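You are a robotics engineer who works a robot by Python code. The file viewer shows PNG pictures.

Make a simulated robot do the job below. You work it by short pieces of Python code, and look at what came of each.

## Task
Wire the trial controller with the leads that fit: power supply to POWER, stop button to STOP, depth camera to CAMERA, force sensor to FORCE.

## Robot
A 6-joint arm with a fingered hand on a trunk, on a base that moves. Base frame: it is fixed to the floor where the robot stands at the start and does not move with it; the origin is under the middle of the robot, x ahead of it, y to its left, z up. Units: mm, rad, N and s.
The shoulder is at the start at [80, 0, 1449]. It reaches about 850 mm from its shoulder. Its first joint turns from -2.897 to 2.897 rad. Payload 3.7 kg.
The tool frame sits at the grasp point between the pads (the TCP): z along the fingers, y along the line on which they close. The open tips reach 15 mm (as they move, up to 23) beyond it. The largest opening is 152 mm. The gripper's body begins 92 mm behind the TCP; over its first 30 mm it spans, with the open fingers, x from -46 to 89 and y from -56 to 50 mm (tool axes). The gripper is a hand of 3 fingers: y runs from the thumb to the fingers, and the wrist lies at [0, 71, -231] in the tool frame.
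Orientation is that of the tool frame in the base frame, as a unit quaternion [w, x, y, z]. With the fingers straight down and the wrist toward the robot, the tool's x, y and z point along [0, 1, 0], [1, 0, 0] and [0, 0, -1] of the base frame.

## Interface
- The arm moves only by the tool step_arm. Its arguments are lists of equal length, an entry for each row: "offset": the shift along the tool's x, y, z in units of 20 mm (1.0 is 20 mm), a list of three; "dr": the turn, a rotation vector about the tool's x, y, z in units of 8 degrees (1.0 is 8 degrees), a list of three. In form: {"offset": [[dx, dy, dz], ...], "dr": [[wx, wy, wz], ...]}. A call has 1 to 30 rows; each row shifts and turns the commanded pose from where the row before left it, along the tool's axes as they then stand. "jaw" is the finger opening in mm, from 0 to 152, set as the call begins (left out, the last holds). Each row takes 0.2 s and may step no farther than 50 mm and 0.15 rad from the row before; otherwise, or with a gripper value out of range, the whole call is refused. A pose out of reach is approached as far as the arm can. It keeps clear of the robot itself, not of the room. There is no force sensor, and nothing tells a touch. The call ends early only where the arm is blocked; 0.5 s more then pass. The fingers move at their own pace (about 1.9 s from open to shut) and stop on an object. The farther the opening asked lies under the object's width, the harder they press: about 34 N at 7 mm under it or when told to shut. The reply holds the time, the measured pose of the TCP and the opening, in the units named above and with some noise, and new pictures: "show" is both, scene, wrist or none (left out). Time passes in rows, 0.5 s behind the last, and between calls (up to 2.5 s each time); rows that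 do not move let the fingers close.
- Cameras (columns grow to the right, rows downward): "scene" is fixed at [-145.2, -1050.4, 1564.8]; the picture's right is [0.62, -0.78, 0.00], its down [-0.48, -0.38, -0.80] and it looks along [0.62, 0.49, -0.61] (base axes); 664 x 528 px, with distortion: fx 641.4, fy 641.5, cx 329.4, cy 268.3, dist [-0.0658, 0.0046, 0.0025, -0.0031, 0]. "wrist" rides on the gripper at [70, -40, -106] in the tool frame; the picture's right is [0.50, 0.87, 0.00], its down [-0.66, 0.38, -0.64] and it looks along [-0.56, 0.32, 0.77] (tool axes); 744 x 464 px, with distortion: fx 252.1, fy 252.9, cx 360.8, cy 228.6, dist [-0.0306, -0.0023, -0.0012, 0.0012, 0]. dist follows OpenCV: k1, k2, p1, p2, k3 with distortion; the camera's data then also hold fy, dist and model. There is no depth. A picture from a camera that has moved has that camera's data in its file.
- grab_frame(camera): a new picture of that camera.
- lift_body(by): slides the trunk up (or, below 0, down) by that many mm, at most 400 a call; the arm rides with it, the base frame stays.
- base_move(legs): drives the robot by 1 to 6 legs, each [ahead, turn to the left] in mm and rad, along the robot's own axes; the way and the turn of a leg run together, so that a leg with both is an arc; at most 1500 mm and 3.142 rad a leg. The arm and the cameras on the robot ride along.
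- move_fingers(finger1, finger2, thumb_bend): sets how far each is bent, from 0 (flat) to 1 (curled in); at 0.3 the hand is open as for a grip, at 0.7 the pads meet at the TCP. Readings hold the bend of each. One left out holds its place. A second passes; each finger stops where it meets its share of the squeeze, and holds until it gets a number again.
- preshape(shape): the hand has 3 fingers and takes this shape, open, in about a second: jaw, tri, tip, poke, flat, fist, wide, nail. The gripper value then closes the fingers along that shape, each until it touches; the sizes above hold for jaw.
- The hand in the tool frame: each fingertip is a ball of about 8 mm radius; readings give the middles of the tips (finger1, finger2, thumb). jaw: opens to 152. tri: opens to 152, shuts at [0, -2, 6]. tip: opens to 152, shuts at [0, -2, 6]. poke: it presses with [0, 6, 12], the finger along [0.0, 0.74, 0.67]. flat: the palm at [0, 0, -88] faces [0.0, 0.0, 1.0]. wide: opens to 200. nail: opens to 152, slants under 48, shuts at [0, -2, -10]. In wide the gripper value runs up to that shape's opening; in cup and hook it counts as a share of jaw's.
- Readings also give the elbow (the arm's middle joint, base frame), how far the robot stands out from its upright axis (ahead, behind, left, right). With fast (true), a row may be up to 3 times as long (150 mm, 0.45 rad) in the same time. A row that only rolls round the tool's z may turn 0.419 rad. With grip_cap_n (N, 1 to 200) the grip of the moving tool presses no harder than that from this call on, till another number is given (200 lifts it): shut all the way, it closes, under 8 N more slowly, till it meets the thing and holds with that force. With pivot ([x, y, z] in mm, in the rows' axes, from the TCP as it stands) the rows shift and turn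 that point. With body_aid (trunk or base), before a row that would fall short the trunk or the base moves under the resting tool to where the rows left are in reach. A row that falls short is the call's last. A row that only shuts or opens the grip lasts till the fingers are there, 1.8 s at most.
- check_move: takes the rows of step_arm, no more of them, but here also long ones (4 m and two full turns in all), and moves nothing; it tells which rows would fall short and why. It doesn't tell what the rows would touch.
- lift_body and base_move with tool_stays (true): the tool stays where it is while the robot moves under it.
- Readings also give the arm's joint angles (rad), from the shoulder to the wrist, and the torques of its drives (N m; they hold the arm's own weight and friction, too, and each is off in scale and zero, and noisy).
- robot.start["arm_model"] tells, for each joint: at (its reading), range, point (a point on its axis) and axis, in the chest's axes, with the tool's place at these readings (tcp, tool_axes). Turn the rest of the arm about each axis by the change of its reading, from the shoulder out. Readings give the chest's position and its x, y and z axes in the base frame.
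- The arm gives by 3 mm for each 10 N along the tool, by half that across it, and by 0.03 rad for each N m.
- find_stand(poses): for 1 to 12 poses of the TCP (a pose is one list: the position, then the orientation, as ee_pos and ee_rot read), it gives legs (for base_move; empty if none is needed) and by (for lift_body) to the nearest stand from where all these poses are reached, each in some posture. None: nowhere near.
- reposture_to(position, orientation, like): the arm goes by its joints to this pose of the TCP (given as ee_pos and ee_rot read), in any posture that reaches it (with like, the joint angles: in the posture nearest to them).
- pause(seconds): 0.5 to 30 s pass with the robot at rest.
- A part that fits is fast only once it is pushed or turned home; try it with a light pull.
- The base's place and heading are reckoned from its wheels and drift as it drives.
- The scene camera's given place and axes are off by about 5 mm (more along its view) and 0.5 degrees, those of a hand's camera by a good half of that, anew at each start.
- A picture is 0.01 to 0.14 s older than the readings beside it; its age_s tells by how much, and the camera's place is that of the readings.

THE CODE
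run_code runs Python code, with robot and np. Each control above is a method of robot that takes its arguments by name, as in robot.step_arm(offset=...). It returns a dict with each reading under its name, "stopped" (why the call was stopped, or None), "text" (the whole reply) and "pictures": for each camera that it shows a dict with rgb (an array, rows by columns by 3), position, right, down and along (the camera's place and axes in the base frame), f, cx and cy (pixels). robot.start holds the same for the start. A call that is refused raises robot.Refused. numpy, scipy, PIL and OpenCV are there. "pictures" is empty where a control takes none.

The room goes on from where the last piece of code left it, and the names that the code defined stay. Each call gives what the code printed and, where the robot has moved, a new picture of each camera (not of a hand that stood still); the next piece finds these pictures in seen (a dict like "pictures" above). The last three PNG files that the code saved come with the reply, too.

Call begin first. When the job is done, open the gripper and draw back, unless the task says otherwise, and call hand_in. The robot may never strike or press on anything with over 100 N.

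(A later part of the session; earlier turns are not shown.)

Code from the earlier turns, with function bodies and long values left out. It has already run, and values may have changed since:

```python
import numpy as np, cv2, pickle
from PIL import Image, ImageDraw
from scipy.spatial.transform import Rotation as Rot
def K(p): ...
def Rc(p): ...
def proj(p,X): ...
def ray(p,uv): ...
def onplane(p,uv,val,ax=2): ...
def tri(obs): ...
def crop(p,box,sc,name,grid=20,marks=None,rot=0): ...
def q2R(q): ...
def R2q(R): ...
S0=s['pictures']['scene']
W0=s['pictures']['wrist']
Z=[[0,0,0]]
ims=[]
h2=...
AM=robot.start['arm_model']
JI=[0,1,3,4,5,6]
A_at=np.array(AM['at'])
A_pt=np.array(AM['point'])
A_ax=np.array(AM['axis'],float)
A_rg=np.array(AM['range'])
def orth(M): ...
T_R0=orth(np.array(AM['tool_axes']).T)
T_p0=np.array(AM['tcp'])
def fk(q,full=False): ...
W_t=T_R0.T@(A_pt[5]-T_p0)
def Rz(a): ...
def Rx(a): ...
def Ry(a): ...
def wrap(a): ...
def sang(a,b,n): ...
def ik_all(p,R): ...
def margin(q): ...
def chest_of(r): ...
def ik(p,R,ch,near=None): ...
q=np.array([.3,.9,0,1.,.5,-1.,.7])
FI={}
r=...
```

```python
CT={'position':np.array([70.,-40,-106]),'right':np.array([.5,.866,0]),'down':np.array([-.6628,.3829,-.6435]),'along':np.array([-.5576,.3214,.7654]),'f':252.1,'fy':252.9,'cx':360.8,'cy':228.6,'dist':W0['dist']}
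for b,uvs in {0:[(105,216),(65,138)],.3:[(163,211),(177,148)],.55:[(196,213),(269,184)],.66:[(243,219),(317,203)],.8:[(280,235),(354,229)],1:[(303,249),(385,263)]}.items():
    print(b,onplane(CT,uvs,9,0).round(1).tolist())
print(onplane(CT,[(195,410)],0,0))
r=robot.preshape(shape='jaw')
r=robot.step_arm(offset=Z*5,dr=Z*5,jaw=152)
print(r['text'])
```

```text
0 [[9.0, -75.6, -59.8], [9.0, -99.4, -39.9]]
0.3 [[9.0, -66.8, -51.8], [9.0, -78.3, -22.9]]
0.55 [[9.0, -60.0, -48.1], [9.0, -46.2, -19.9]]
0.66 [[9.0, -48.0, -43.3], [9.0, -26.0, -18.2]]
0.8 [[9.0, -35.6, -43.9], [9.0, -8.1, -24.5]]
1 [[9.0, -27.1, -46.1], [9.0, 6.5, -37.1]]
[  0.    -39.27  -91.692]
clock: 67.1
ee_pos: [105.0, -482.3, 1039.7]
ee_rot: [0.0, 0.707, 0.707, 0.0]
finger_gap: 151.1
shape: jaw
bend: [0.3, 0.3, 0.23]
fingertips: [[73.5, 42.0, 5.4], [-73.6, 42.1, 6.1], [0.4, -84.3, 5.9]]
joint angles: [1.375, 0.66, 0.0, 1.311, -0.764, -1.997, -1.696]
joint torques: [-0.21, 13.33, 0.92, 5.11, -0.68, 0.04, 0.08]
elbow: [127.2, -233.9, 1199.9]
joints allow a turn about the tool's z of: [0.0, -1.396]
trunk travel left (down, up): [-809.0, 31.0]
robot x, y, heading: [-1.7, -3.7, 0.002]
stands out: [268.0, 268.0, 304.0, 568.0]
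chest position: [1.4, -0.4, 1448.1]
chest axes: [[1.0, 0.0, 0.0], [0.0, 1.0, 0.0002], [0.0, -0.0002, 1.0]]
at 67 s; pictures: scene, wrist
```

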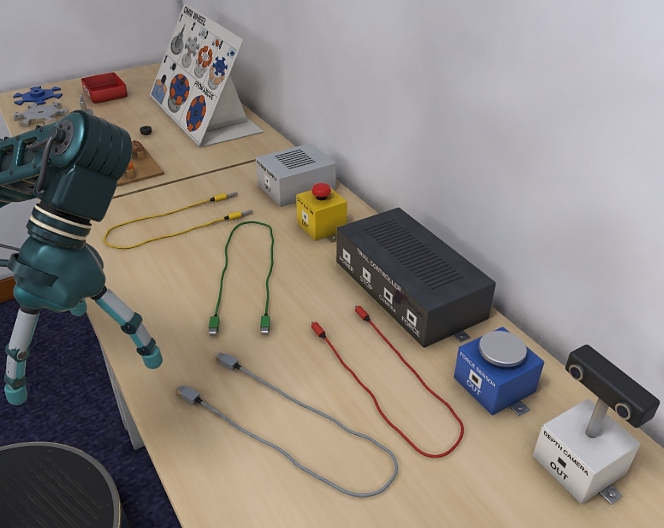

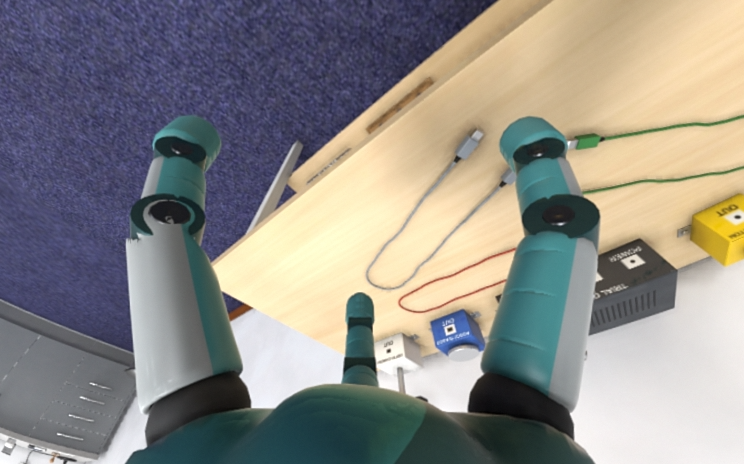

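```python
h3 = r'''
ST={}
LOG=[]
def upd(r):
    if 'ee_pos' in r:
        ST['r']=r; ST['p']=np.array(r['ee_pos']); ST['q']=np.array(r['joint angles']); ST['ch']=chest_of(r)
        ST['R']=q2R(r['ee_rot'])
    if r.get('stopped'): print('STOPPED:',r['stopped'])
    return r
def sync():
    ST['cp']=ST['p'].copy(); ST['cR']=ST['R'].copy()
def path(p0,R0,p1,R1,ds,da,ease=True):
    rv=Rot.from_matrix(R0.T@R1).as_rotvec(); L=np.linalg.norm(p1-p0)
    n=max(1,int(np.ceil(max(L/ds,np.linalg.norm(rv)/da))))
    w=np.ones(n)
    if ease and n>=3: w=np.r_[.35,.7,np.ones(n-2),.7,.35] if n>=2 else w; w=w if w.sum()>=n else np.r_[w[:2],1,w[2:]]
    s=np.cumsum(w)/w.sum()
    return [(p0+(p1-p0)*t,R0@Rot.from_rotvec(rv*t).as_matrix()) for t in s]
def checkpath(P,q0=None,ch=None):
    q=ST['q'] if q0 is None else q0; ch=ch or ST['ch']; m=9
    for i,(p,R) in enumerate(P):
        L=ik(p,R,ch,q)
        if not L: return False,'no ik at %d/%d'%(i,len(P)),q
        if np.abs(L[0]-q).max()>0.7: return False,'jump at %d/%d %s -> %s'%(i,len(P),q,L[0]),q
        q=L[0]; m=min(m,margin(q))
    return True,m,q
def run(P,show='none',hold=0,**kw):
    r=None
    P=P+[P[-1]]*hold
    while P:
        C,P=P[:30],P[30:]; off=[];dr=[];p,R=ST['cp'],ST['cR']
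        for p1,R1 in C:
            off.append((R.T@(p1-p)/20).tolist()); dr.append((Rot.from_matrix(R.T@R1).as_rotvec()/np.radians(8)).tolist()); p,R=p1,R1
        r=upd(robot.step_arm(offset=off,dr=dr,show=show if not P else 'none',**kw)); kw.pop('jaw',None)
        ST['cp'],ST['cR']=p.copy(),R.copy()
        if r.get('stopped'): print(r['text']); sync(); raise RuntimeError('stopped')
    return r
def err():
    return np.round(ST['p']-ST['cp'],2),np.round(np.degrees(Rot.from_matrix(ST['R']@ST['cR'].T).as_rotvec()),2)
def go(p=None,R=None,ds=30,da=.12,chk=True,**kw):
    p=ST['cp'] if p is None else np.array(p,float); R=ST['cR'] if R is None else R
    P=path(ST['cp'],ST['cR'],p,R,ds,da)
    if chk:
        ok,m,q=checkpath(P)
        if not ok: raise RuntimeError(m)
    return run(P,**kw)
def snap(cam='wrist',tag=''):
    p=robot.grab_frame(camera=cam)['pictures'][cam]
    p['tp']=ST['p'].copy();p['tR']=ST['R'].copy();p['q']=ST['q'].copy();p['tag']=tag;p['cp']=ST['cp'].copy();p['cR']=ST['cR'].copy();p['tips']=np.array(ST['r']['fingertips'])
    LOG.append(p); return p
def repost(p,R,like=None):
    kw={} if like is None else {'like':[float(x) for x in like]}
    r=upd(robot.reposture_to(position=[float(x) for x in p],orientation=R2q(R),**kw))
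    ST['cp']=np.array(p,float);ST['cR']=R.copy()
    return r
def lift(by,stay=False):
    z0=ST['ch'][0][2]
    r=upd(robot.lift_body(by=float(by),**({'tool_stays':True} if stay else {}))); sync(); return r
def drive(legs,stay=False):
    r=upd(robot.base_move(legs=[[float(a),float(b)] for a,b in legs],**({'tool_stays':True} if stay else {}))); sync(); return r
RD=np.array([[0,1.,0],[1,0,0],[0,0,-1]])
def Rdir(yaw,tilt=0,phi=150):
    "tool orientation: tool direction phi (deg, in tool xy) points to heading yaw; hand leans back by tilt"
    ph=np.radians(phi); a=np.array([np.cos(ph),np.sin(ph),0]); z=np.array([0,0,1.])
    Mt=np.c_[a,np.cross(z,a),z]; t=np.radians(tilt)
    Mw=np.c_[[np.cos(t),0,np.sin(t)],[0,-1,0],[np.sin(t),0,-np.cos(t)]]
    return Rz(np.radians(yaw))@Mw@Mt.T
'''
open('h3.py','w').write(h3); exec(h3)
upd(r); sync()
ang=np.arctan2(-.343,.939); Bm=Rz(ang)
def B(u,v,z): return Bm@np.array([u,v,z],float)
# reach table for base facing the bench, shoulder heights
for u0 in (0,100):
  for zs in (1150,1250,1350):
    ch=(np.array([u0,0,zs]),np.eye(3))
    for phi,t in ((150,20),(150,35),(30,45),(-30,25)):
        row=[]
        for v in (-300,-200,-100,0,100,200,300):
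            L=ik([745,v,838],Rdir(0,t,phi),ch); row.append('%.2f'%max(map(margin,L)) if L else ' -- ')
        print(u0,zs,phi,t,row)
```

```text
0 1150 150 20 [' -- ', ' -- ', ' -- ', ' -- ', ' -- ', ' -- ', ' -- ']
0 1150 150 35 [' -- ', '0.53', '0.37', '0.28', '0.29', ' -- ', ' -- ']
0 1150 30 45 [' -- ', '0.41', '0.31', '0.34', '0.43', '0.57', '0.66']
0 1150 -30 25 [' -- ', ' -- ', '0.67', '0.72', '0.81', '0.84', '0.55']
0 1250 150 20 [' -- ', ' -- ', ' -- ', ' -- ', ' -- ', ' -- ', ' -- ']
0 1250 150 35 [' -- ', ' -- ', '0.54', '0.50', ' -- ', ' -- ', ' -- ']
0 1250 30 45 [' -- ', ' -- ', '0.59', '0.61', '0.71', '0.69', ' -- ']
0 1250 -30 25 [' -- ', ' -- ', '0.50', '0.79', '0.81', '0.61', ' -- ']
0 1350 150 20 [' -- ', ' -- ', ' -- ', ' -- ', ' -- ', ' -- ', ' -- ']
0 1350 150 35 [' -- ', ' -- ', ' -- ', ' -- ', ' -- ', ' -- ', ' -- ']
0 1350 30 45 [' -- ', ' -- ', ' -- ', ' -- ', ' -- ', ' -- ', ' -- ']
0 1350 -30 25 [' -- ', ' -- ', ' -- ', ' -- ', ' -- ', ' -- ', ' -- ']
100 1150 150 20 ['0.34', '0.12', ' -- ', ' -- ', ' -- ', ' -- ', ' -- ']
100 1150 150 35 ['0.39', '0.21', '0.08', ' -- ', ' -- ', ' -- ', '0.08']
100 1150 30 45 ['0.09', '0.01', '0.03', '0.10', '0.20', '0.32', '0.48']
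100 1150 -30 25 ['0.39', '0.36', '0.40', '0.47', '0.56', '0.66', '0.53']
100 1250 150 20 ['0.50', '0.36', '0.20', '0.10', '0.07', ' -- ', ' -- ']
100 1250 150 35 ['0.66', '0.47', '0.33', '0.22', '0.15', '0.17', ' -- ']
100 1250 30 45 ['0.40', '0.24', '0.27', '0.35', '0.47', '0.60', '0.77']
100 1250 -30 25 ['0.29', '0.55', '0.61', '0.71', '0.83', '0.78', '0.61']
100 1350 150 20 [' -- ', ' -- ', '0.54', '0.44', ' -- ', ' -- ', ' -- ']
100 1350 150 35 ['0.47', '0.79', '0.63', '0.51', '0.46', ' -- ', ' -- ']
100 1350 30 45 [' -- ', '0.58', '0.56', '0.64', '0.77', '0.93', '0.72']
100 1350 -30 25 [' -- ', '0.52', '0.85', '0.97', '1.12', '1.01', '0.68']
at 67 s; pictures: none, as the robot has not moved
```

```python
for yaw in (60,90,120):
  for p in ([50,-480,1040],[-50,-480,1000],[-100,-450,950]):
    print(yaw,p,[ (q.round(2),round(margin(q),2)) for q in ik(p,Rdir(yaw,0),ST['ch'],ST['q'])])
```

```text
60 [50, -480, 1040] [(array([ 1.73,  0.47,  0.  ,  1.67,  0.42, -1.56,  2.58]), np.float64(0.42))]
60 [-50, -480, 1000] [(array([ 1.95,  0.5 ,  0.  ,  1.45,  0.53, -1.49,  2.32]), np.float64(0.52))]
60 [-100, -450, 950] [(array([ 2.08,  0.46,  0.  ,  1.33,  0.59, -1.42,  2.13]), np.float64(0.59))]
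90 [50, -480, 1040] [(array([ 1.78,  0.55,  0.  ,  1.52,  0.67, -1.76,  2.13]), np.float64(0.24))]
90 [-50, -480, 1000] [(array([ 1.98,  0.61,  0.  ,  1.26,  0.7 , -1.72,  1.85]), np.float64(0.28))]
90 [-100, -450, 950] [(array([ 2.1 ,  0.58,  0.  ,  1.12,  0.7 , -1.67,  1.65]), np.float64(0.33))]
120 [50, -480, 1040] []
120 [-50, -480, 1000] [(array([ 1.97,  0.74,  0.  ,  1.  ,  0.69, -1.96,  1.37]), np.float64(0.05))]
120 [-100, -450, 950] [(array([ 2.08,  0.73,  0.  ,  0.83,  0.63, -1.88,  1.16]), np.float64(0.12))]
at 67 s; pictures: none, as the robot has not moved
```

```python
r=go([-50,-480,1060],Rdir(-30,0)); print(err(),ST['q'])
r=repost([-50,-480,1060],Rdir(75,20)); print(err(),ST['q']); print(r['text'])
```

```text
(array([-0.6, -1.5, -0.7]), array([ 0.1 , -0.06, -0.  ])) [ 1.726  0.564  0.     1.576 -0.524 -1.644 -2.424]
(array([0.2, 0.4, 0.9]), array([-0.28, -0.15, -0.03])) [ 1.948  0.871  0.     0.962  0.614 -1.808  2.239]
clock: 74.8
ee_pos: [-49.8, -479.6, 1060.9]
ee_rot: [0.106, -0.377, 0.91, 0.135]
finger_gap: 151.1
shape: jaw
bend: [0.3, 0.3, 0.23]
fingertips: [[73.5, 42.0, 5.4], [-73.6, 42.1, 6.1], [0.4, -84.3, 5.9]]
joint angles: [1.948, 0.871, 0.0, 0.962, 0.614, -1.808, 2.239]
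joint torques: [-0.29, 15.32, 0.4, 5.36, 0.55, -0.1, 0.06]
elbow: [-24.1, -266.2, 1258.1]
trunk travel left (down, up): [-809.0, 31.0]
robot x, y, heading: [-1.7, -3.7, 0.002]
stands out: [268.0, 268.0, 304.0, 621.0]
chest position: [1.3, -0.4, 1448.1]
chest axes: [[1.0, 0.0, 0.0], [0.0, 1.0, 0.0002], [0.0, -0.0002, 1.0]]
at 75 s; pictures: scene, wrist
```

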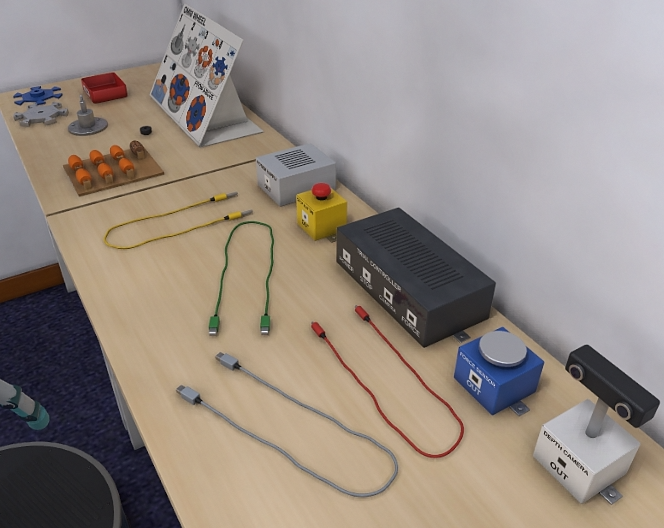

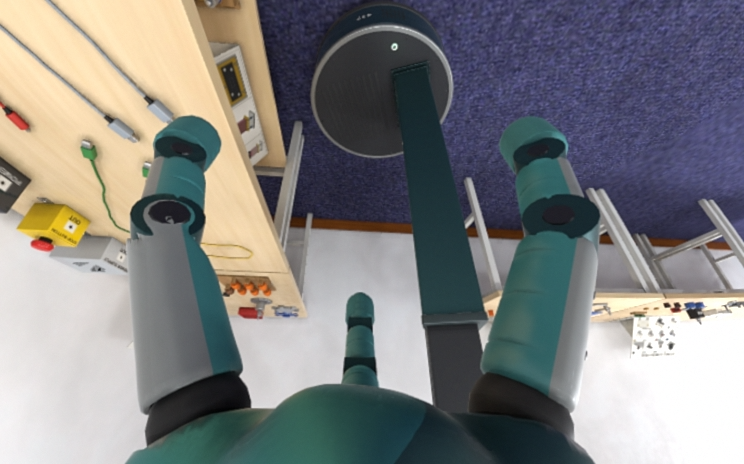

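```python
S1=snap('scene'); Wa=snap()
r=go([-100,-480,900],Rdir(55,25)); print(err(),ST['q'])
Wb=snap()
crop(Wa,(150,0,500,260),3.5,'a.png');crop(Wb,(100,0,600,330),2.6,'b.png')
```

```text
Traceback (most recent call last):
  File "code11", line 3, in <module>
    r=go([-100,-480,900],Rdir(55,25)); print(err(),ST['q'])
RuntimeError: no ik at 4/8
at 75 s; pictures: none, as the robot has not moved
```

```python
r=go([-100,-480,1060],Rdir(60,22)); print(err(),ST['q'])
r=lift(-200); print(r['text'])
Wb=snap()
crop(Wa,(150,0,500,260),3.5,'a.png');crop(Wb,(100,0,600,330),2.6,'b.png')
```

```text
(array([-0.5, -0.5,  0.5]), array([-0.28, -0.17, -0.2 ])) [ 2.054  0.939  0.     0.808  0.597 -1.681  2.34 ]
clock: 79.5
ee_pos: [-100.7, -482.2, 860.7]
ee_rot: [0.135, -0.254, 0.949, 0.132]
finger_gap: 151.1
shape: jaw
bend: [0.3, 0.3, 0.23]
fingertips: [[73.5, 42.0, 5.4], [-73.6, 42.1, 6.1], [0.4, -84.3, 5.9]]
joint angles: [2.054, 0.939, 0.0, 0.806, 0.595, -1.677, 2.337]
joint torques: [-0.63, 15.83, 1.04, 5.48, 0.44, 0.09, 0.05]
elbow: [-57.7, -261.4, 1079.7]
trunk travel left (down, up): [-609.0, 231.0]
robot x, y, heading: [-1.7, -3.7, 0.002]
stands out: [268.0, 268.0, 304.0, 611.0]
chest position: [-0.4, 0.1, 1250.3]
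chest axes: [[1.0, 0.0, 0.0001], [0.0, 1.0, 0.0001], [-0.0001, -0.0001, 1.0]]
at 79 s; pictures: scene, wrist, a.png, b.png
```

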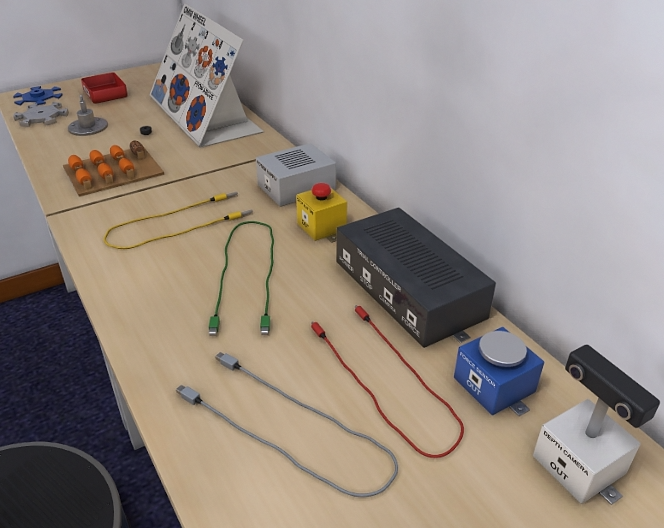

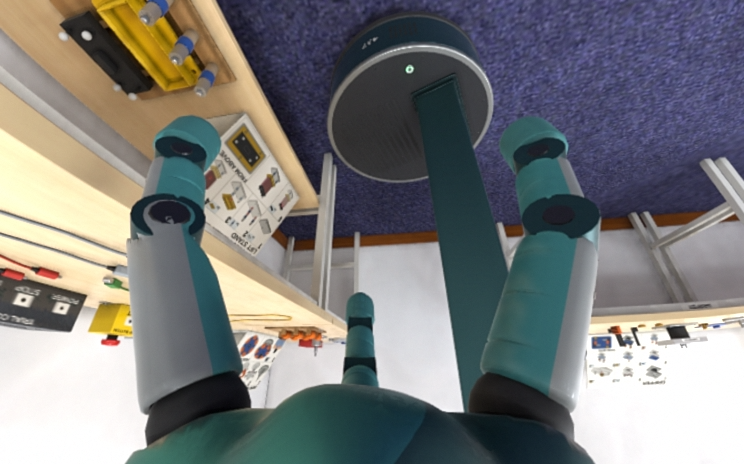

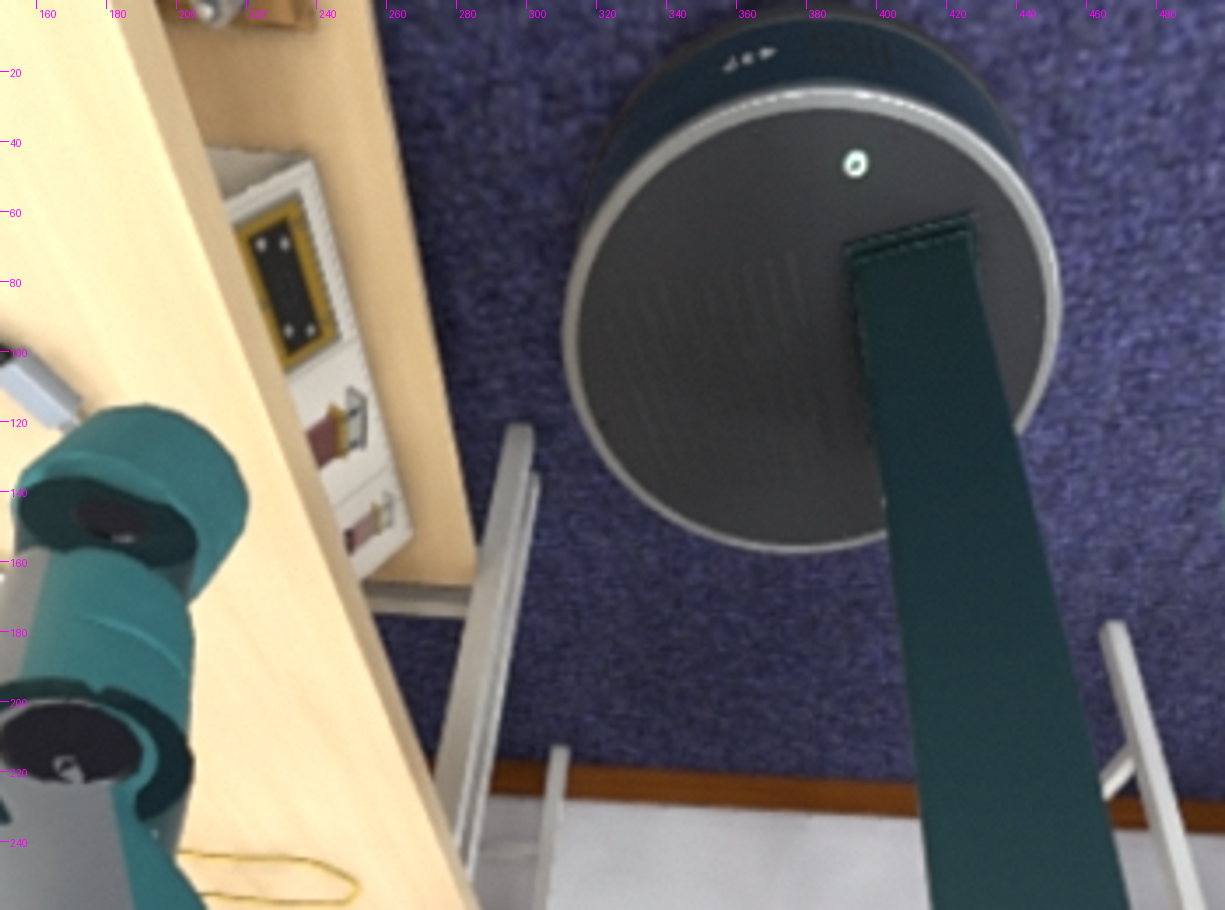

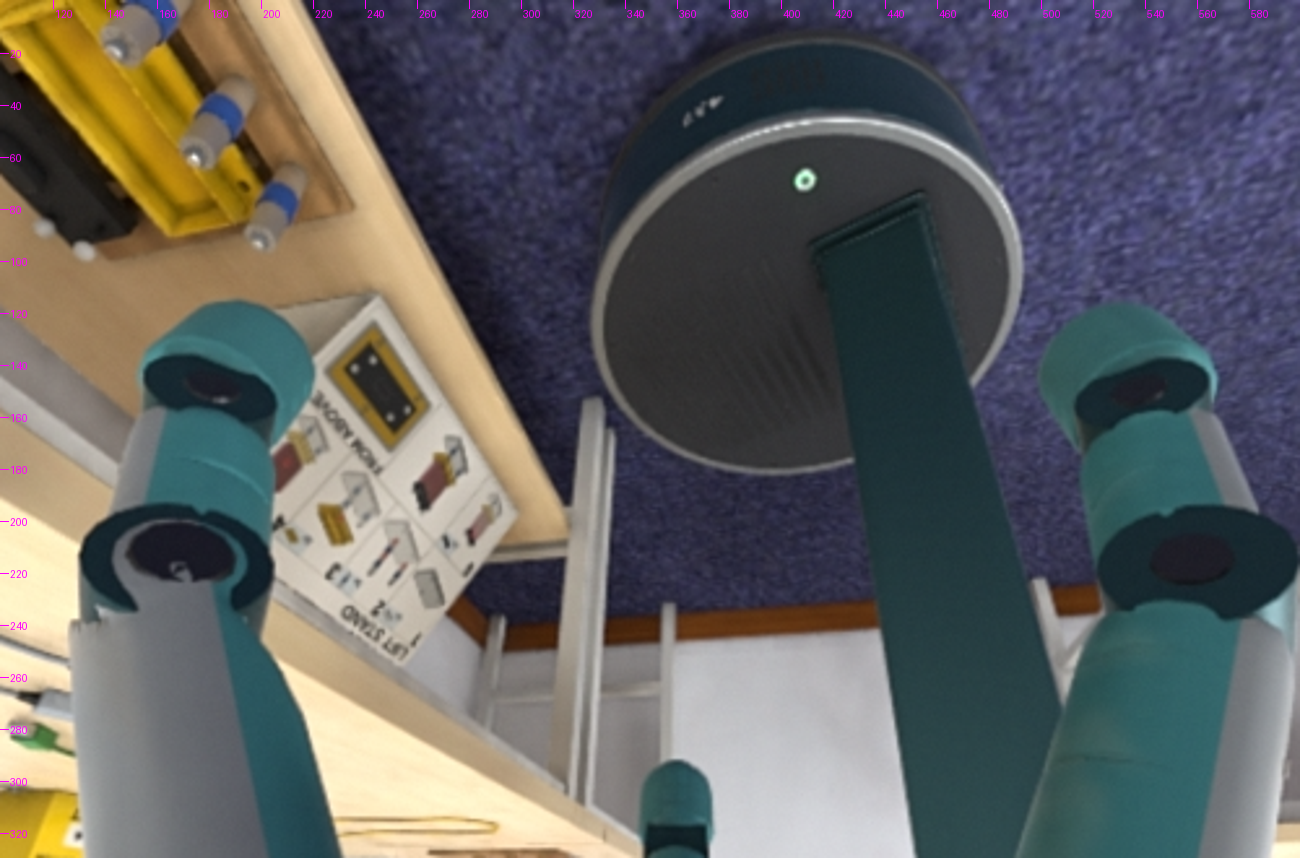

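```python
def uvz(X): return (np.array(X)@Bm).round(1)
for k,(a,b) in {'light':((394,46.5),(409.3,68.5)),'shelfcorner':((285,166),(317,207)),'legfoot':((298,121),(327.5,152.5)),'card1':((239,45),(244,113)),'card2':((267,152),(298,197)),'colF':((391,69),(411,93)),'colB':((428,60),(455,73))}.items():
    X,e=tri([(Wa,a),(Wb,b)]); print(k,X,uvz(X),e)
for z in (300,350,400):
    print(z,uvz(onplane(Wa,[(257,0),(285,160)],z)).tolist(),uvz(onplane(Wb,[(216,0),(317,196)],z)).tolist())
print('top edge',uvz(onplane(Wa,[(187,0),(279,260)],800)))
print(uvz(onplane(W0,[(301,141)],0)))
```

```text
light [ -76.893 -178.865  233.824] [ -10.9 -194.4  233.8] [array([-0.2, -0.2]), array([0.3, 0.1])]
shelfcorner [464.267 123.838 330.481] [393.6 275.6 330.5] [array([-0.7, -0.5]), array([0.8, 0.4])]
legfoot [470.045 164.654 -29.683] [385.  315.9 -29.7] [array([-0.1, -0.1]), array([0.1, 0.1])]
card1 [ 355.075 -341.912  317.077] [ 450.8 -199.3  317.1] [array([-0.8, -1. ]), array([1. , 0.7])]
card2 [516.019  53.741 301.789] [466.3 227.5 301.8] [array([-0.5, -0.4]), array([0.5, 0.3])]
colF [ -57.193 -116.843  243.871] [ -13.6 -129.4  243.9] [array([-0.1, -0.1]), array([0.1, 0. ])]
colB [-180.051 -115.65   246.25 ] [-129.4 -170.4  246.2] [array([0.2, 0.1]), array([-0.2, -0. ])]
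300 [[376.6, -302.1, 300.0], [394.6, 272.9, 300.0]] [[373.3, -441.1, 300.0], [386.2, 234.8, 300.0]]
350 [[361.6, -318.7, 350.0], [378.6, 221.7, 350.0]] [[347.7, -453.7, 350.0], [359.5, 168.5, 350.0]]
400 [[346.6, -335.4, 400.0], [362.5, 170.5, 400.0]] [[322.1, -466.2, 400.0], [332.9, 102.1, 400.0]]
top edge [[ 300.8 -464.2  800. ]
 [ 331.8  228.2  800. ]]
[ 360.4 -857.2    0. ]
at 79 s; pictures: none, as the robot has not moved
```

```python
r=lift(200)
p=[330,-250,1100]; R=Rdir(-30,10)
L=ik(p,R,ST['ch'],ST['q']); print(L)
r=go([-50,-480,1090],Rdir(60,15)); print(ST['q'])
```

```text
[]
[ 1.967  0.768  0.     1.297  0.586 -1.803  2.519]
at 83 s; pictures: scene, wrist
```

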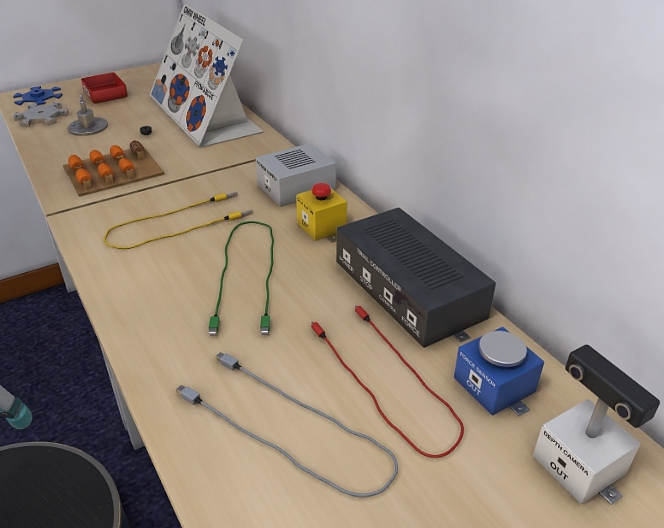

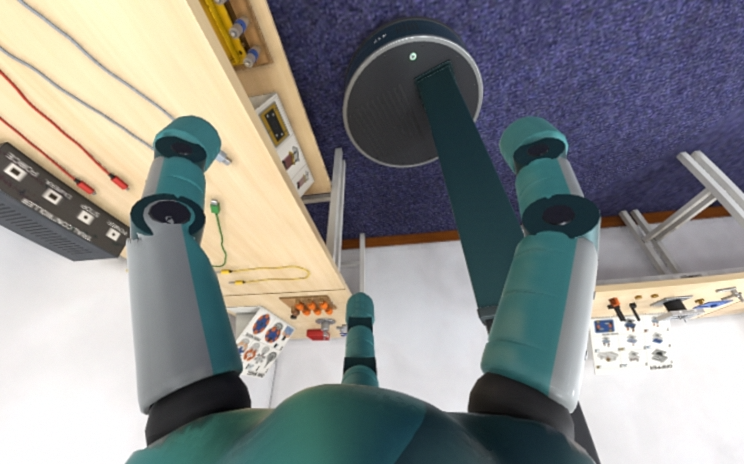

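```python
for phi,t in ((30,0),(30,30),(30,50),(150,10)):
    for yaw in (-90,-60,-30,0,30,60):
        L=ik([380,-270,1080],Rdir(yaw,t,phi),ST['ch'],ST['q']); print(phi,t,yaw,[q.round(2).tolist() for q in L])
```

```text
30 0 -90 []
30 0 -60 []
30 0 -30 []
30 0 0 []
30 0 30 []
30 0 60 []
30 30 -90 [[0.66, 0.21, 0.0, 2.22, 0.27, -1.87, 1.96]]
30 30 -60 []
30 30 -30 []
30 30 0 []
30 30 30 []
30 30 60 []
30 50 -90 [[0.45, 0.04, 0.0, 2.26, -0.1, -1.56, 1.86]]
30 50 -60 [[0.77, -0.04, 0.0, 2.35, 0.45, -1.69, 1.25]]
30 50 -30 []
30 50 0 []
30 50 30 []
30 50 60 []
150 10 -90 []
150 10 -60 []
150 10 -30 []
150 10 0 []
150 10 30 [[0.69, 0.34, 0.0, 2.09, -0.4, -1.89, -2.44]]
150 10 60 [[0.78, 0.34, 0.0, 2.09, -0.04, -1.8, -2.84]]
at 83 s; pictures: none, as the robot has not moved
```

```python
def rmap(phi,t,z,zs_list=(1150,1250,1350,1450)):
    for zs in zs_list:
        print('phi',phi,'tilt',t,'z',z,'zs',zs)
        ch=(np.array([-80,0,zs]),np.eye(3))
        for d in (200,300,400,500,600,700):
            row=''
            for yaw in range(-180,180,15):
                L=ik([d,0,z],Rdir(yaw,t,phi),ch); m=max(map(margin,L)) if L else 0
                row+=('.' if m<=0 else ('o' if m<.15 else '#'))+('|' if yaw in (-105,-15,75) else '')
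            print('  ',d,row)
rmap(30,50,815); rmap(30,0,815,(1350,1450))
```

```text
phi 30 tilt 50 z 815 zs 1150
   200 ......|......|......|......
   300 ......|ooo...|......|......
   400 ....oo|####oo|o.....|......
   500 ...#.#|######|o.....|......
   600 ......|######|##o...|......
   700 ......|..####|##....|......
phi 30 tilt 50 z 815 zs 1250
   200 ......|o#oooo|o.....|......
   300 .....o|######|#.....|......
   400 .##o.o|######|#o....|......
   500 .....o|######|##o...|......
   600 ......|.#####|###...|......
   700 ......|....##|......|......
phi 30 tilt 50 z 815 zs 1350
   200 .oo#oo|..o###|#o....|......
   300 o###o.|o#####|##o...|....oo
   400 ....o.|o#####|###o..|o.....
   500 ......|o#####|####..|......
   600 ......|..####|##....|......
   700 ......|......|......|......
phi 30 tilt 50 z 815 zs 1450
   200 ######|#oo###|###ooo|ooo###
   300 ...###|.o####|######|#.....
   400 ......|o#####|####..|......
   500 ......|..####|##....|......
   600 ......|......|......|......
   700 ......|......|......|......
phi 30 tilt 0 z 815 zs 1350
   200 ####.#|####o.|......|....o#
   300 ####.#|####o.|......|....o#
   400 ####.#|#####o|......|...o##
   500 ####.#|######|......|...###
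   600 ......|......|......|......
   700 ......|......|......|......
phi 30 tilt 0 z 815 zs 1450
   200 ####.#|######|o.....|..o###
   300 ####.#|######|oo....|.oo###
   400 ####.#|######|#.....|.#####
   500 .###.#|#.....|......|......
   600 ......|......|......|......
   700 ......|......|......|......
at 83 s; pictures: none, as the robot has not moved
```

```python
q=ST['q'].copy()
L=ik([600,0,1010],Rdir(0,45,30),ST['ch']); print(L)
q1=L[0].copy(); q1[0]=1.75
cp_,cR_=ST['ch']; p1,R1=fk(q1); p1=cp_+cR_@p1; R1=cR_@R1; print(p1)
r=repost(p1,R1,q1); print(err(),ST['q'])
def swing(dq0):
    c=ST['ch'][0]+ST['ch'][1]@np.array([80.,0,0]); n=int(np.ceil(abs(dq0)/0.06)); P=[]
    for t in np.arange(1,n+1)/n:
        t=t*t*(3-2*t)*.3+t*.7
        M=Rz(dq0*t); P.append((c+M@(ST['cp']-c),M@ST['cR']))
    ok,m,_=checkpath(P); assert ok,m
    return run(P)
r=swing(1.75); print(err(),ST['q'],ST['p'])
```

```text
[array([ 0.156,  0.294,  0.   ,  1.666,  0.644, -1.656,  0.808])]
[  67.79  -521.805 1009.458]
(array([ 0.81,  0.11, -1.06]), array([ 0.03, -0.03, -0.2 ])) [ 1.752  0.297  0.     1.658  0.646 -1.651  0.805]
(array([0.21, 1.03, 0.54]), array([ 0.01, -0.3 , -0.21])) [ 0.     0.297  0.     1.658  0.644 -1.646  0.803] [ 596.7   82.1 1010. ]
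at 92 s; pictures: scene, wrist
```

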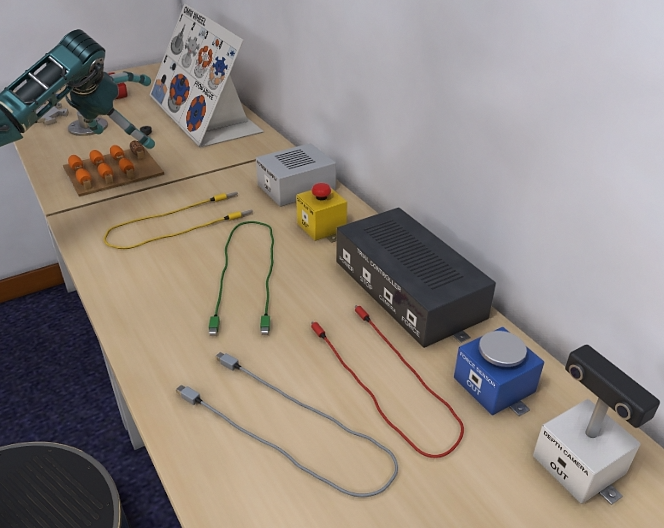

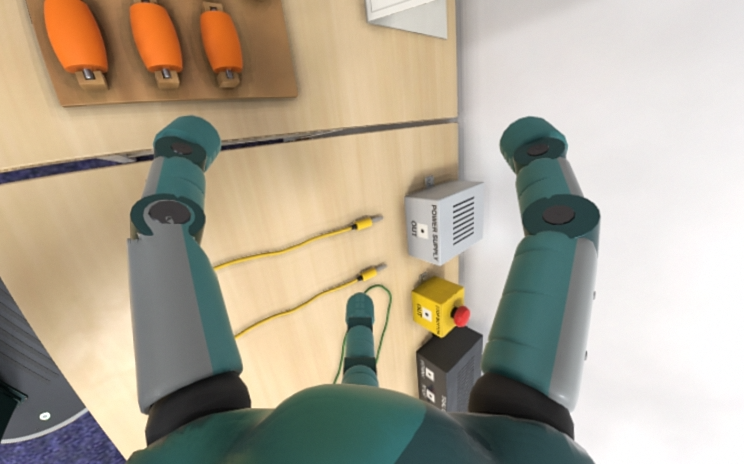

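```python
r=drive([[0,np.radians(-60)],[110,0],[0,np.radians(39.5)]]); print(r['text'])
```

```text
clock: 98.1
ee_pos: [640.0, -234.9, 1010.4]
ee_rot: [0.137, 0.913, 0.143, 0.357]
finger_gap: 151.1
shape: jaw
bend: [0.3, 0.3, 0.23]
fingertips: [[73.5, 42.0, 5.4], [-73.6, 42.1, 6.1], [0.4, -84.3, 5.9]]
joint angles: [0.003, 0.3, 0.0, 1.656, 0.646, -1.655, 0.806]
joint torques: [-0.23, 10.76, 0.34, 5.94, 0.55, 0.43, -0.07]
elbow: [252.4, -175.3, 1133.3]
trunk travel left (down, up): [-808.0, 32.0]
robot x, y, heading: [51.7, -96.5, -0.365]
stands out: [673.0, 268.0, 304.0, 304.0]
chest position: [53.2, -97.1, 1446.3]
chest axes: [[0.9336, -0.3583, 0.0001], [0.3583, 0.9336, 0.0003], [-0.0001, -0.0002, 1.0]]
at 98 s; pictures: scene, wrist
```

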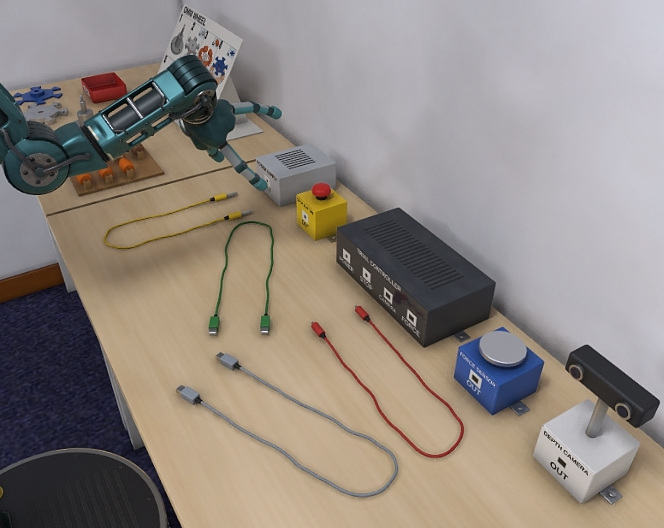

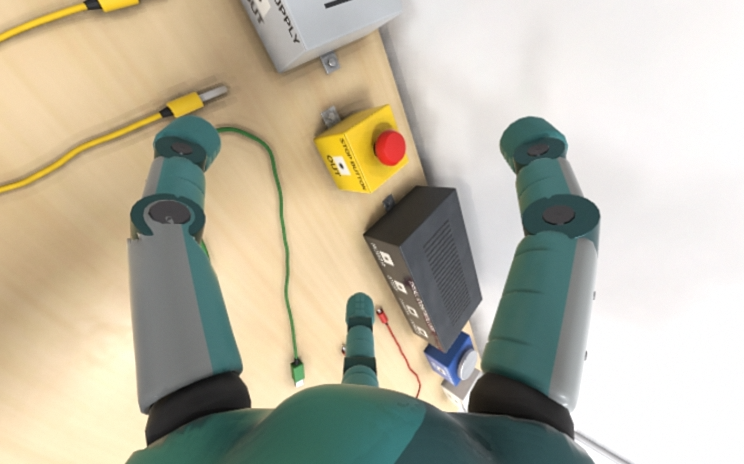

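```python
YAW=-20.5
r=upd(robot.move_fingers(finger1=0.45,finger2=0.6,thumb_bend=0.6))
r=go(B(640,20,1010),Rdir(YAW+10,50,30))
r=lift(-110)
print(uvz(ST['p']),ST['q'])
V={}
def view(tag,u,v,z,yaw,t,phi=30):
    go(B(u,v,z),Rdir(YAW+yaw,t,phi),hold=2); V[tag]=snap(tag=tag); print(tag,err(),ST['q'].round(2)); return V[tag]
view('ps1',700,100,870,15,50)
view('ps2',710,110,860,35,50)
view('sb1',700,-30,860,25,50)
for i,k in enumerate(['ps1','ps2','sb1']): crop(V[k],(130,0,630,330),2.4,'abc'[i]+'.png')
```

```text
[640.3  19.2 900.9] [-0.037  0.134  0.     1.845  0.651 -1.595  0.778]
ps1 (array([-0.32,  0.25,  0.  ]), array([ 0.12, -0.17,  0.05])) [-0.2   0.33  0.    1.44  0.64 -1.38  0.71]
ps2 (array([-1.84,  0.18,  0.7 ]), array([-0.01, -0.29,  0.26])) [-0.12  0.49  0.    1.14  0.74 -1.55  0.28]
sb1 (array([ 0.19, -0.35,  0.2 ]), array([-0.17,  0.08,  0.09])) [ 0.17  0.4   0.    1.29  0.74 -1.67  0.25]
at 108 s; pictures: scene, wrist, a.png, b.png, c.png
```

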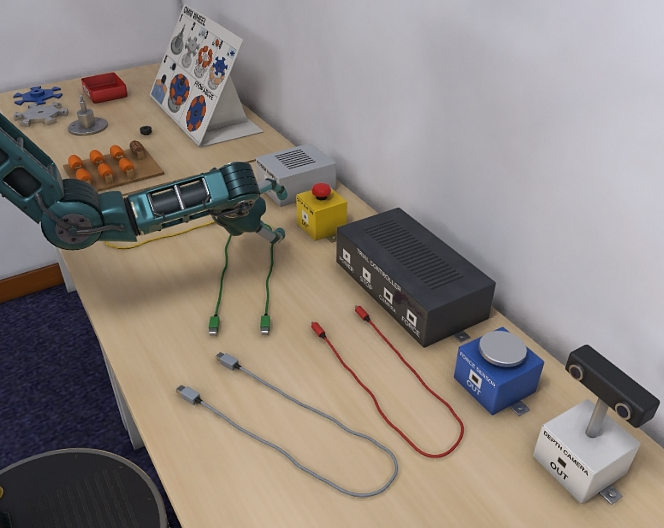

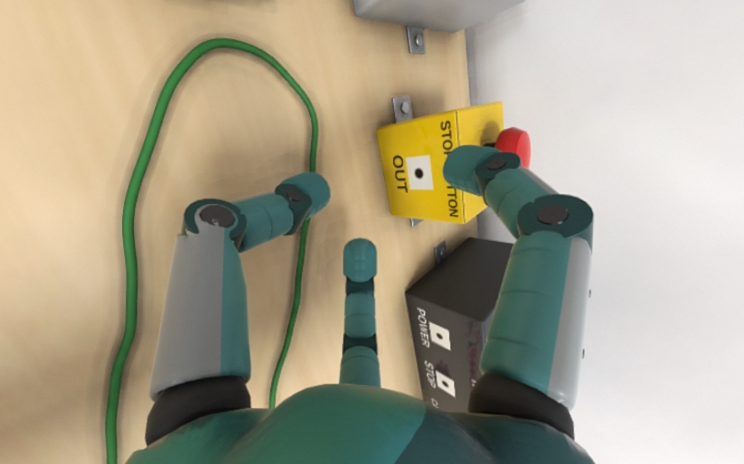

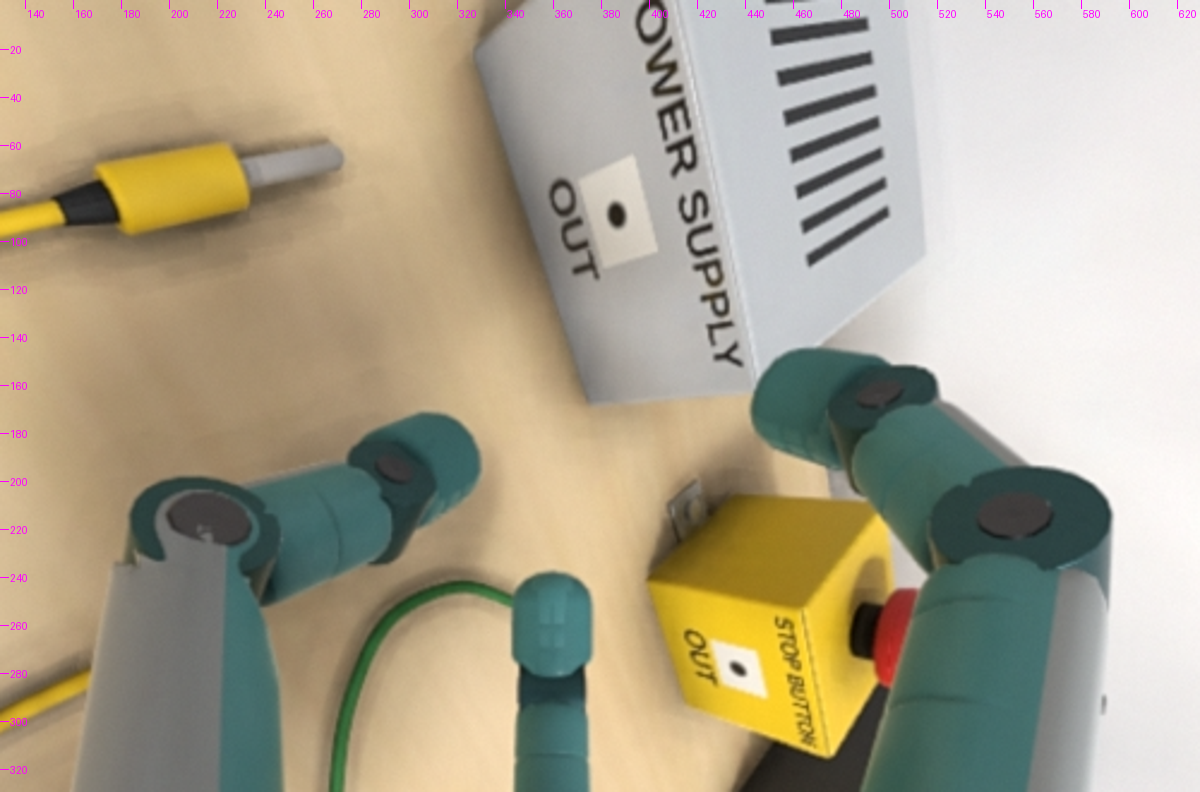

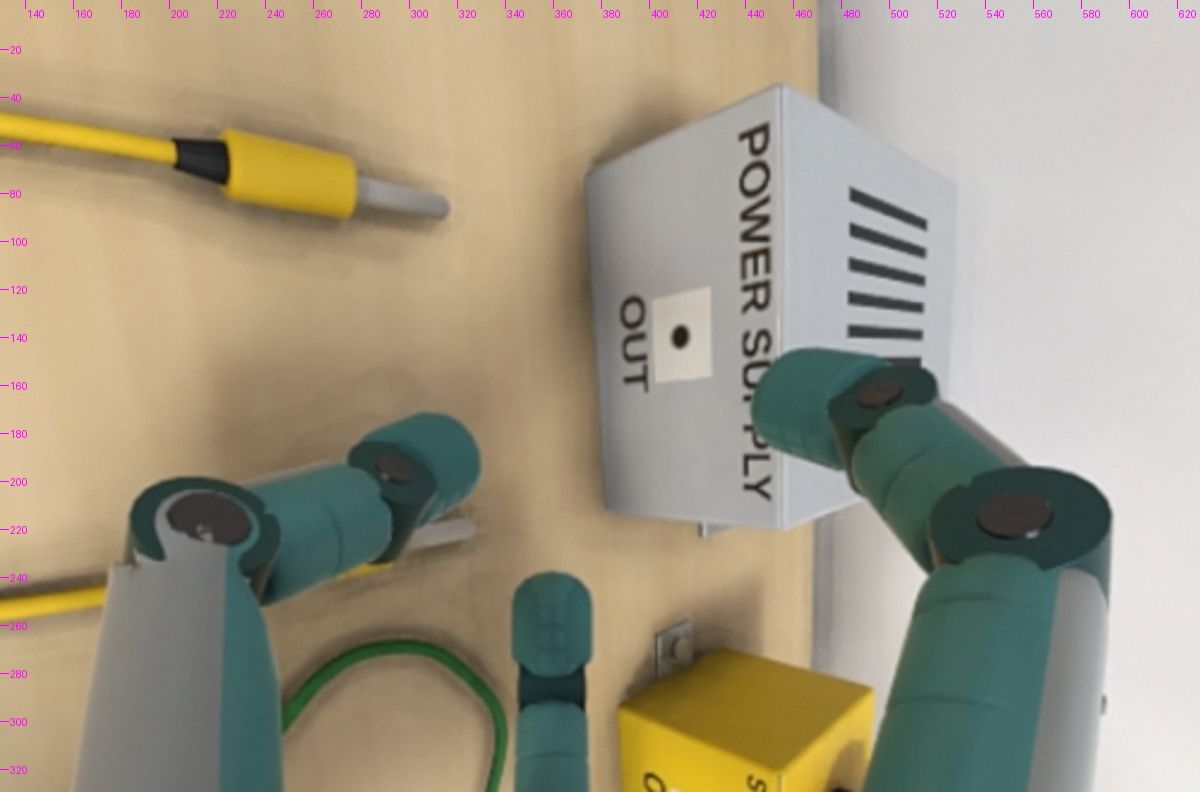

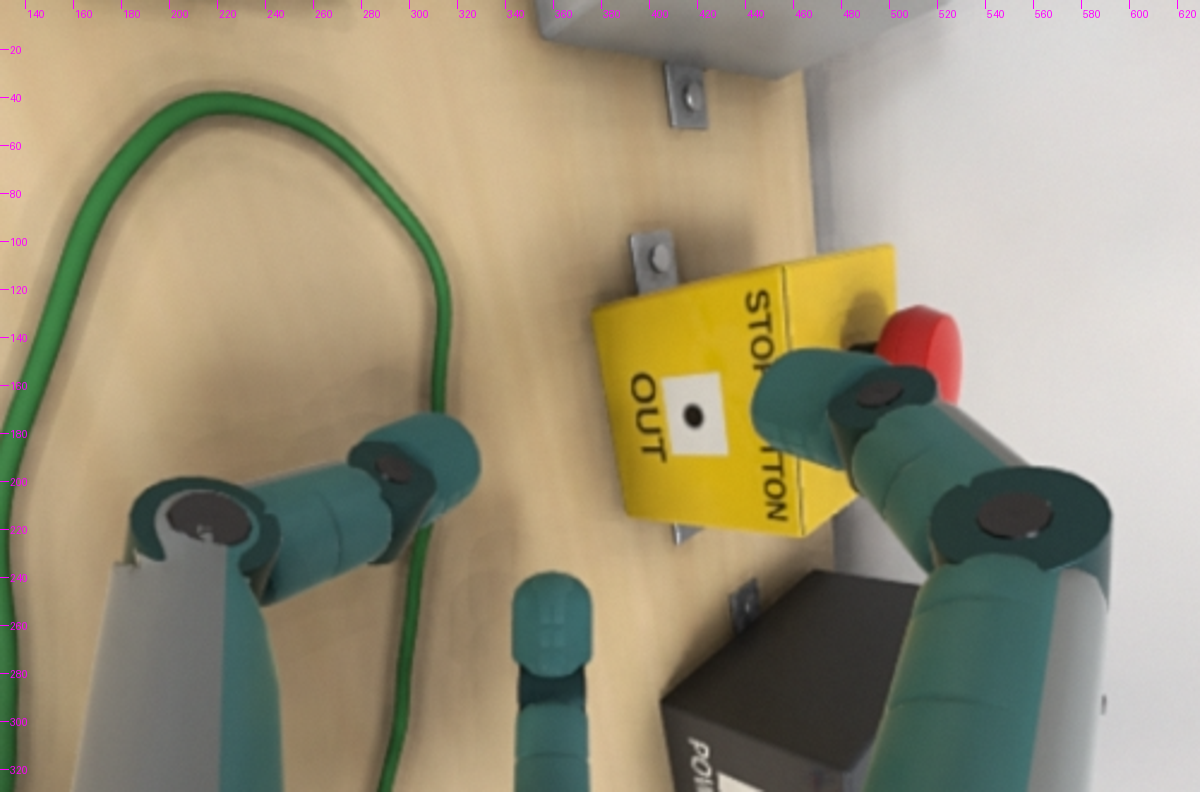

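```python
view('sb2',690,-70,860,-10,50)
view('sb3',690,-20,900,45,45)
view('c1',700,-190,860,20,50)
view('c2',700,-250,860,10,50)
view('c3',680,-290,880,0,45)
for i,k in enumerate(['c1','c2','c3']): crop(V[k],(130,0,630,400),2.4,'abc'[i]+'.png')
```

```text
sb2 (array([-0.4,  0.3, -1.1]), array([ 0.16,  0.11, -0.1 ])) [ 0.06  0.2   0.    1.59  0.56 -1.31  0.87]
sb3 (array([-1.85, -0.27, -0.7 ]), array([-0.12, -0.02,  0.08])) [ 0.17  0.57  0.    1.2   0.69 -2.    0.06]
c1 (array([-1.22,  0.64, -1.2 ]), array([-0.08, -0.21,  0.04])) [ 0.49  0.54  0.    1.04  0.73 -1.75  0.  ]
c2 (array([-0.13, -0.9 , -0.5 ]), array([-0.15, -0.1 , -0.12])) [ 0.57  0.56  0.    1.02  0.74 -1.68  0.06]
c3 (array([-0.22, -2.69,  0.5 ]), array([-0.26, -0.  ,  0.09])) [ 0.62  0.54  0.    1.18  0.7  -1.76  0.3 ]
at 117 s; pictures: scene, wrist, a.png, b.png, c.png
```

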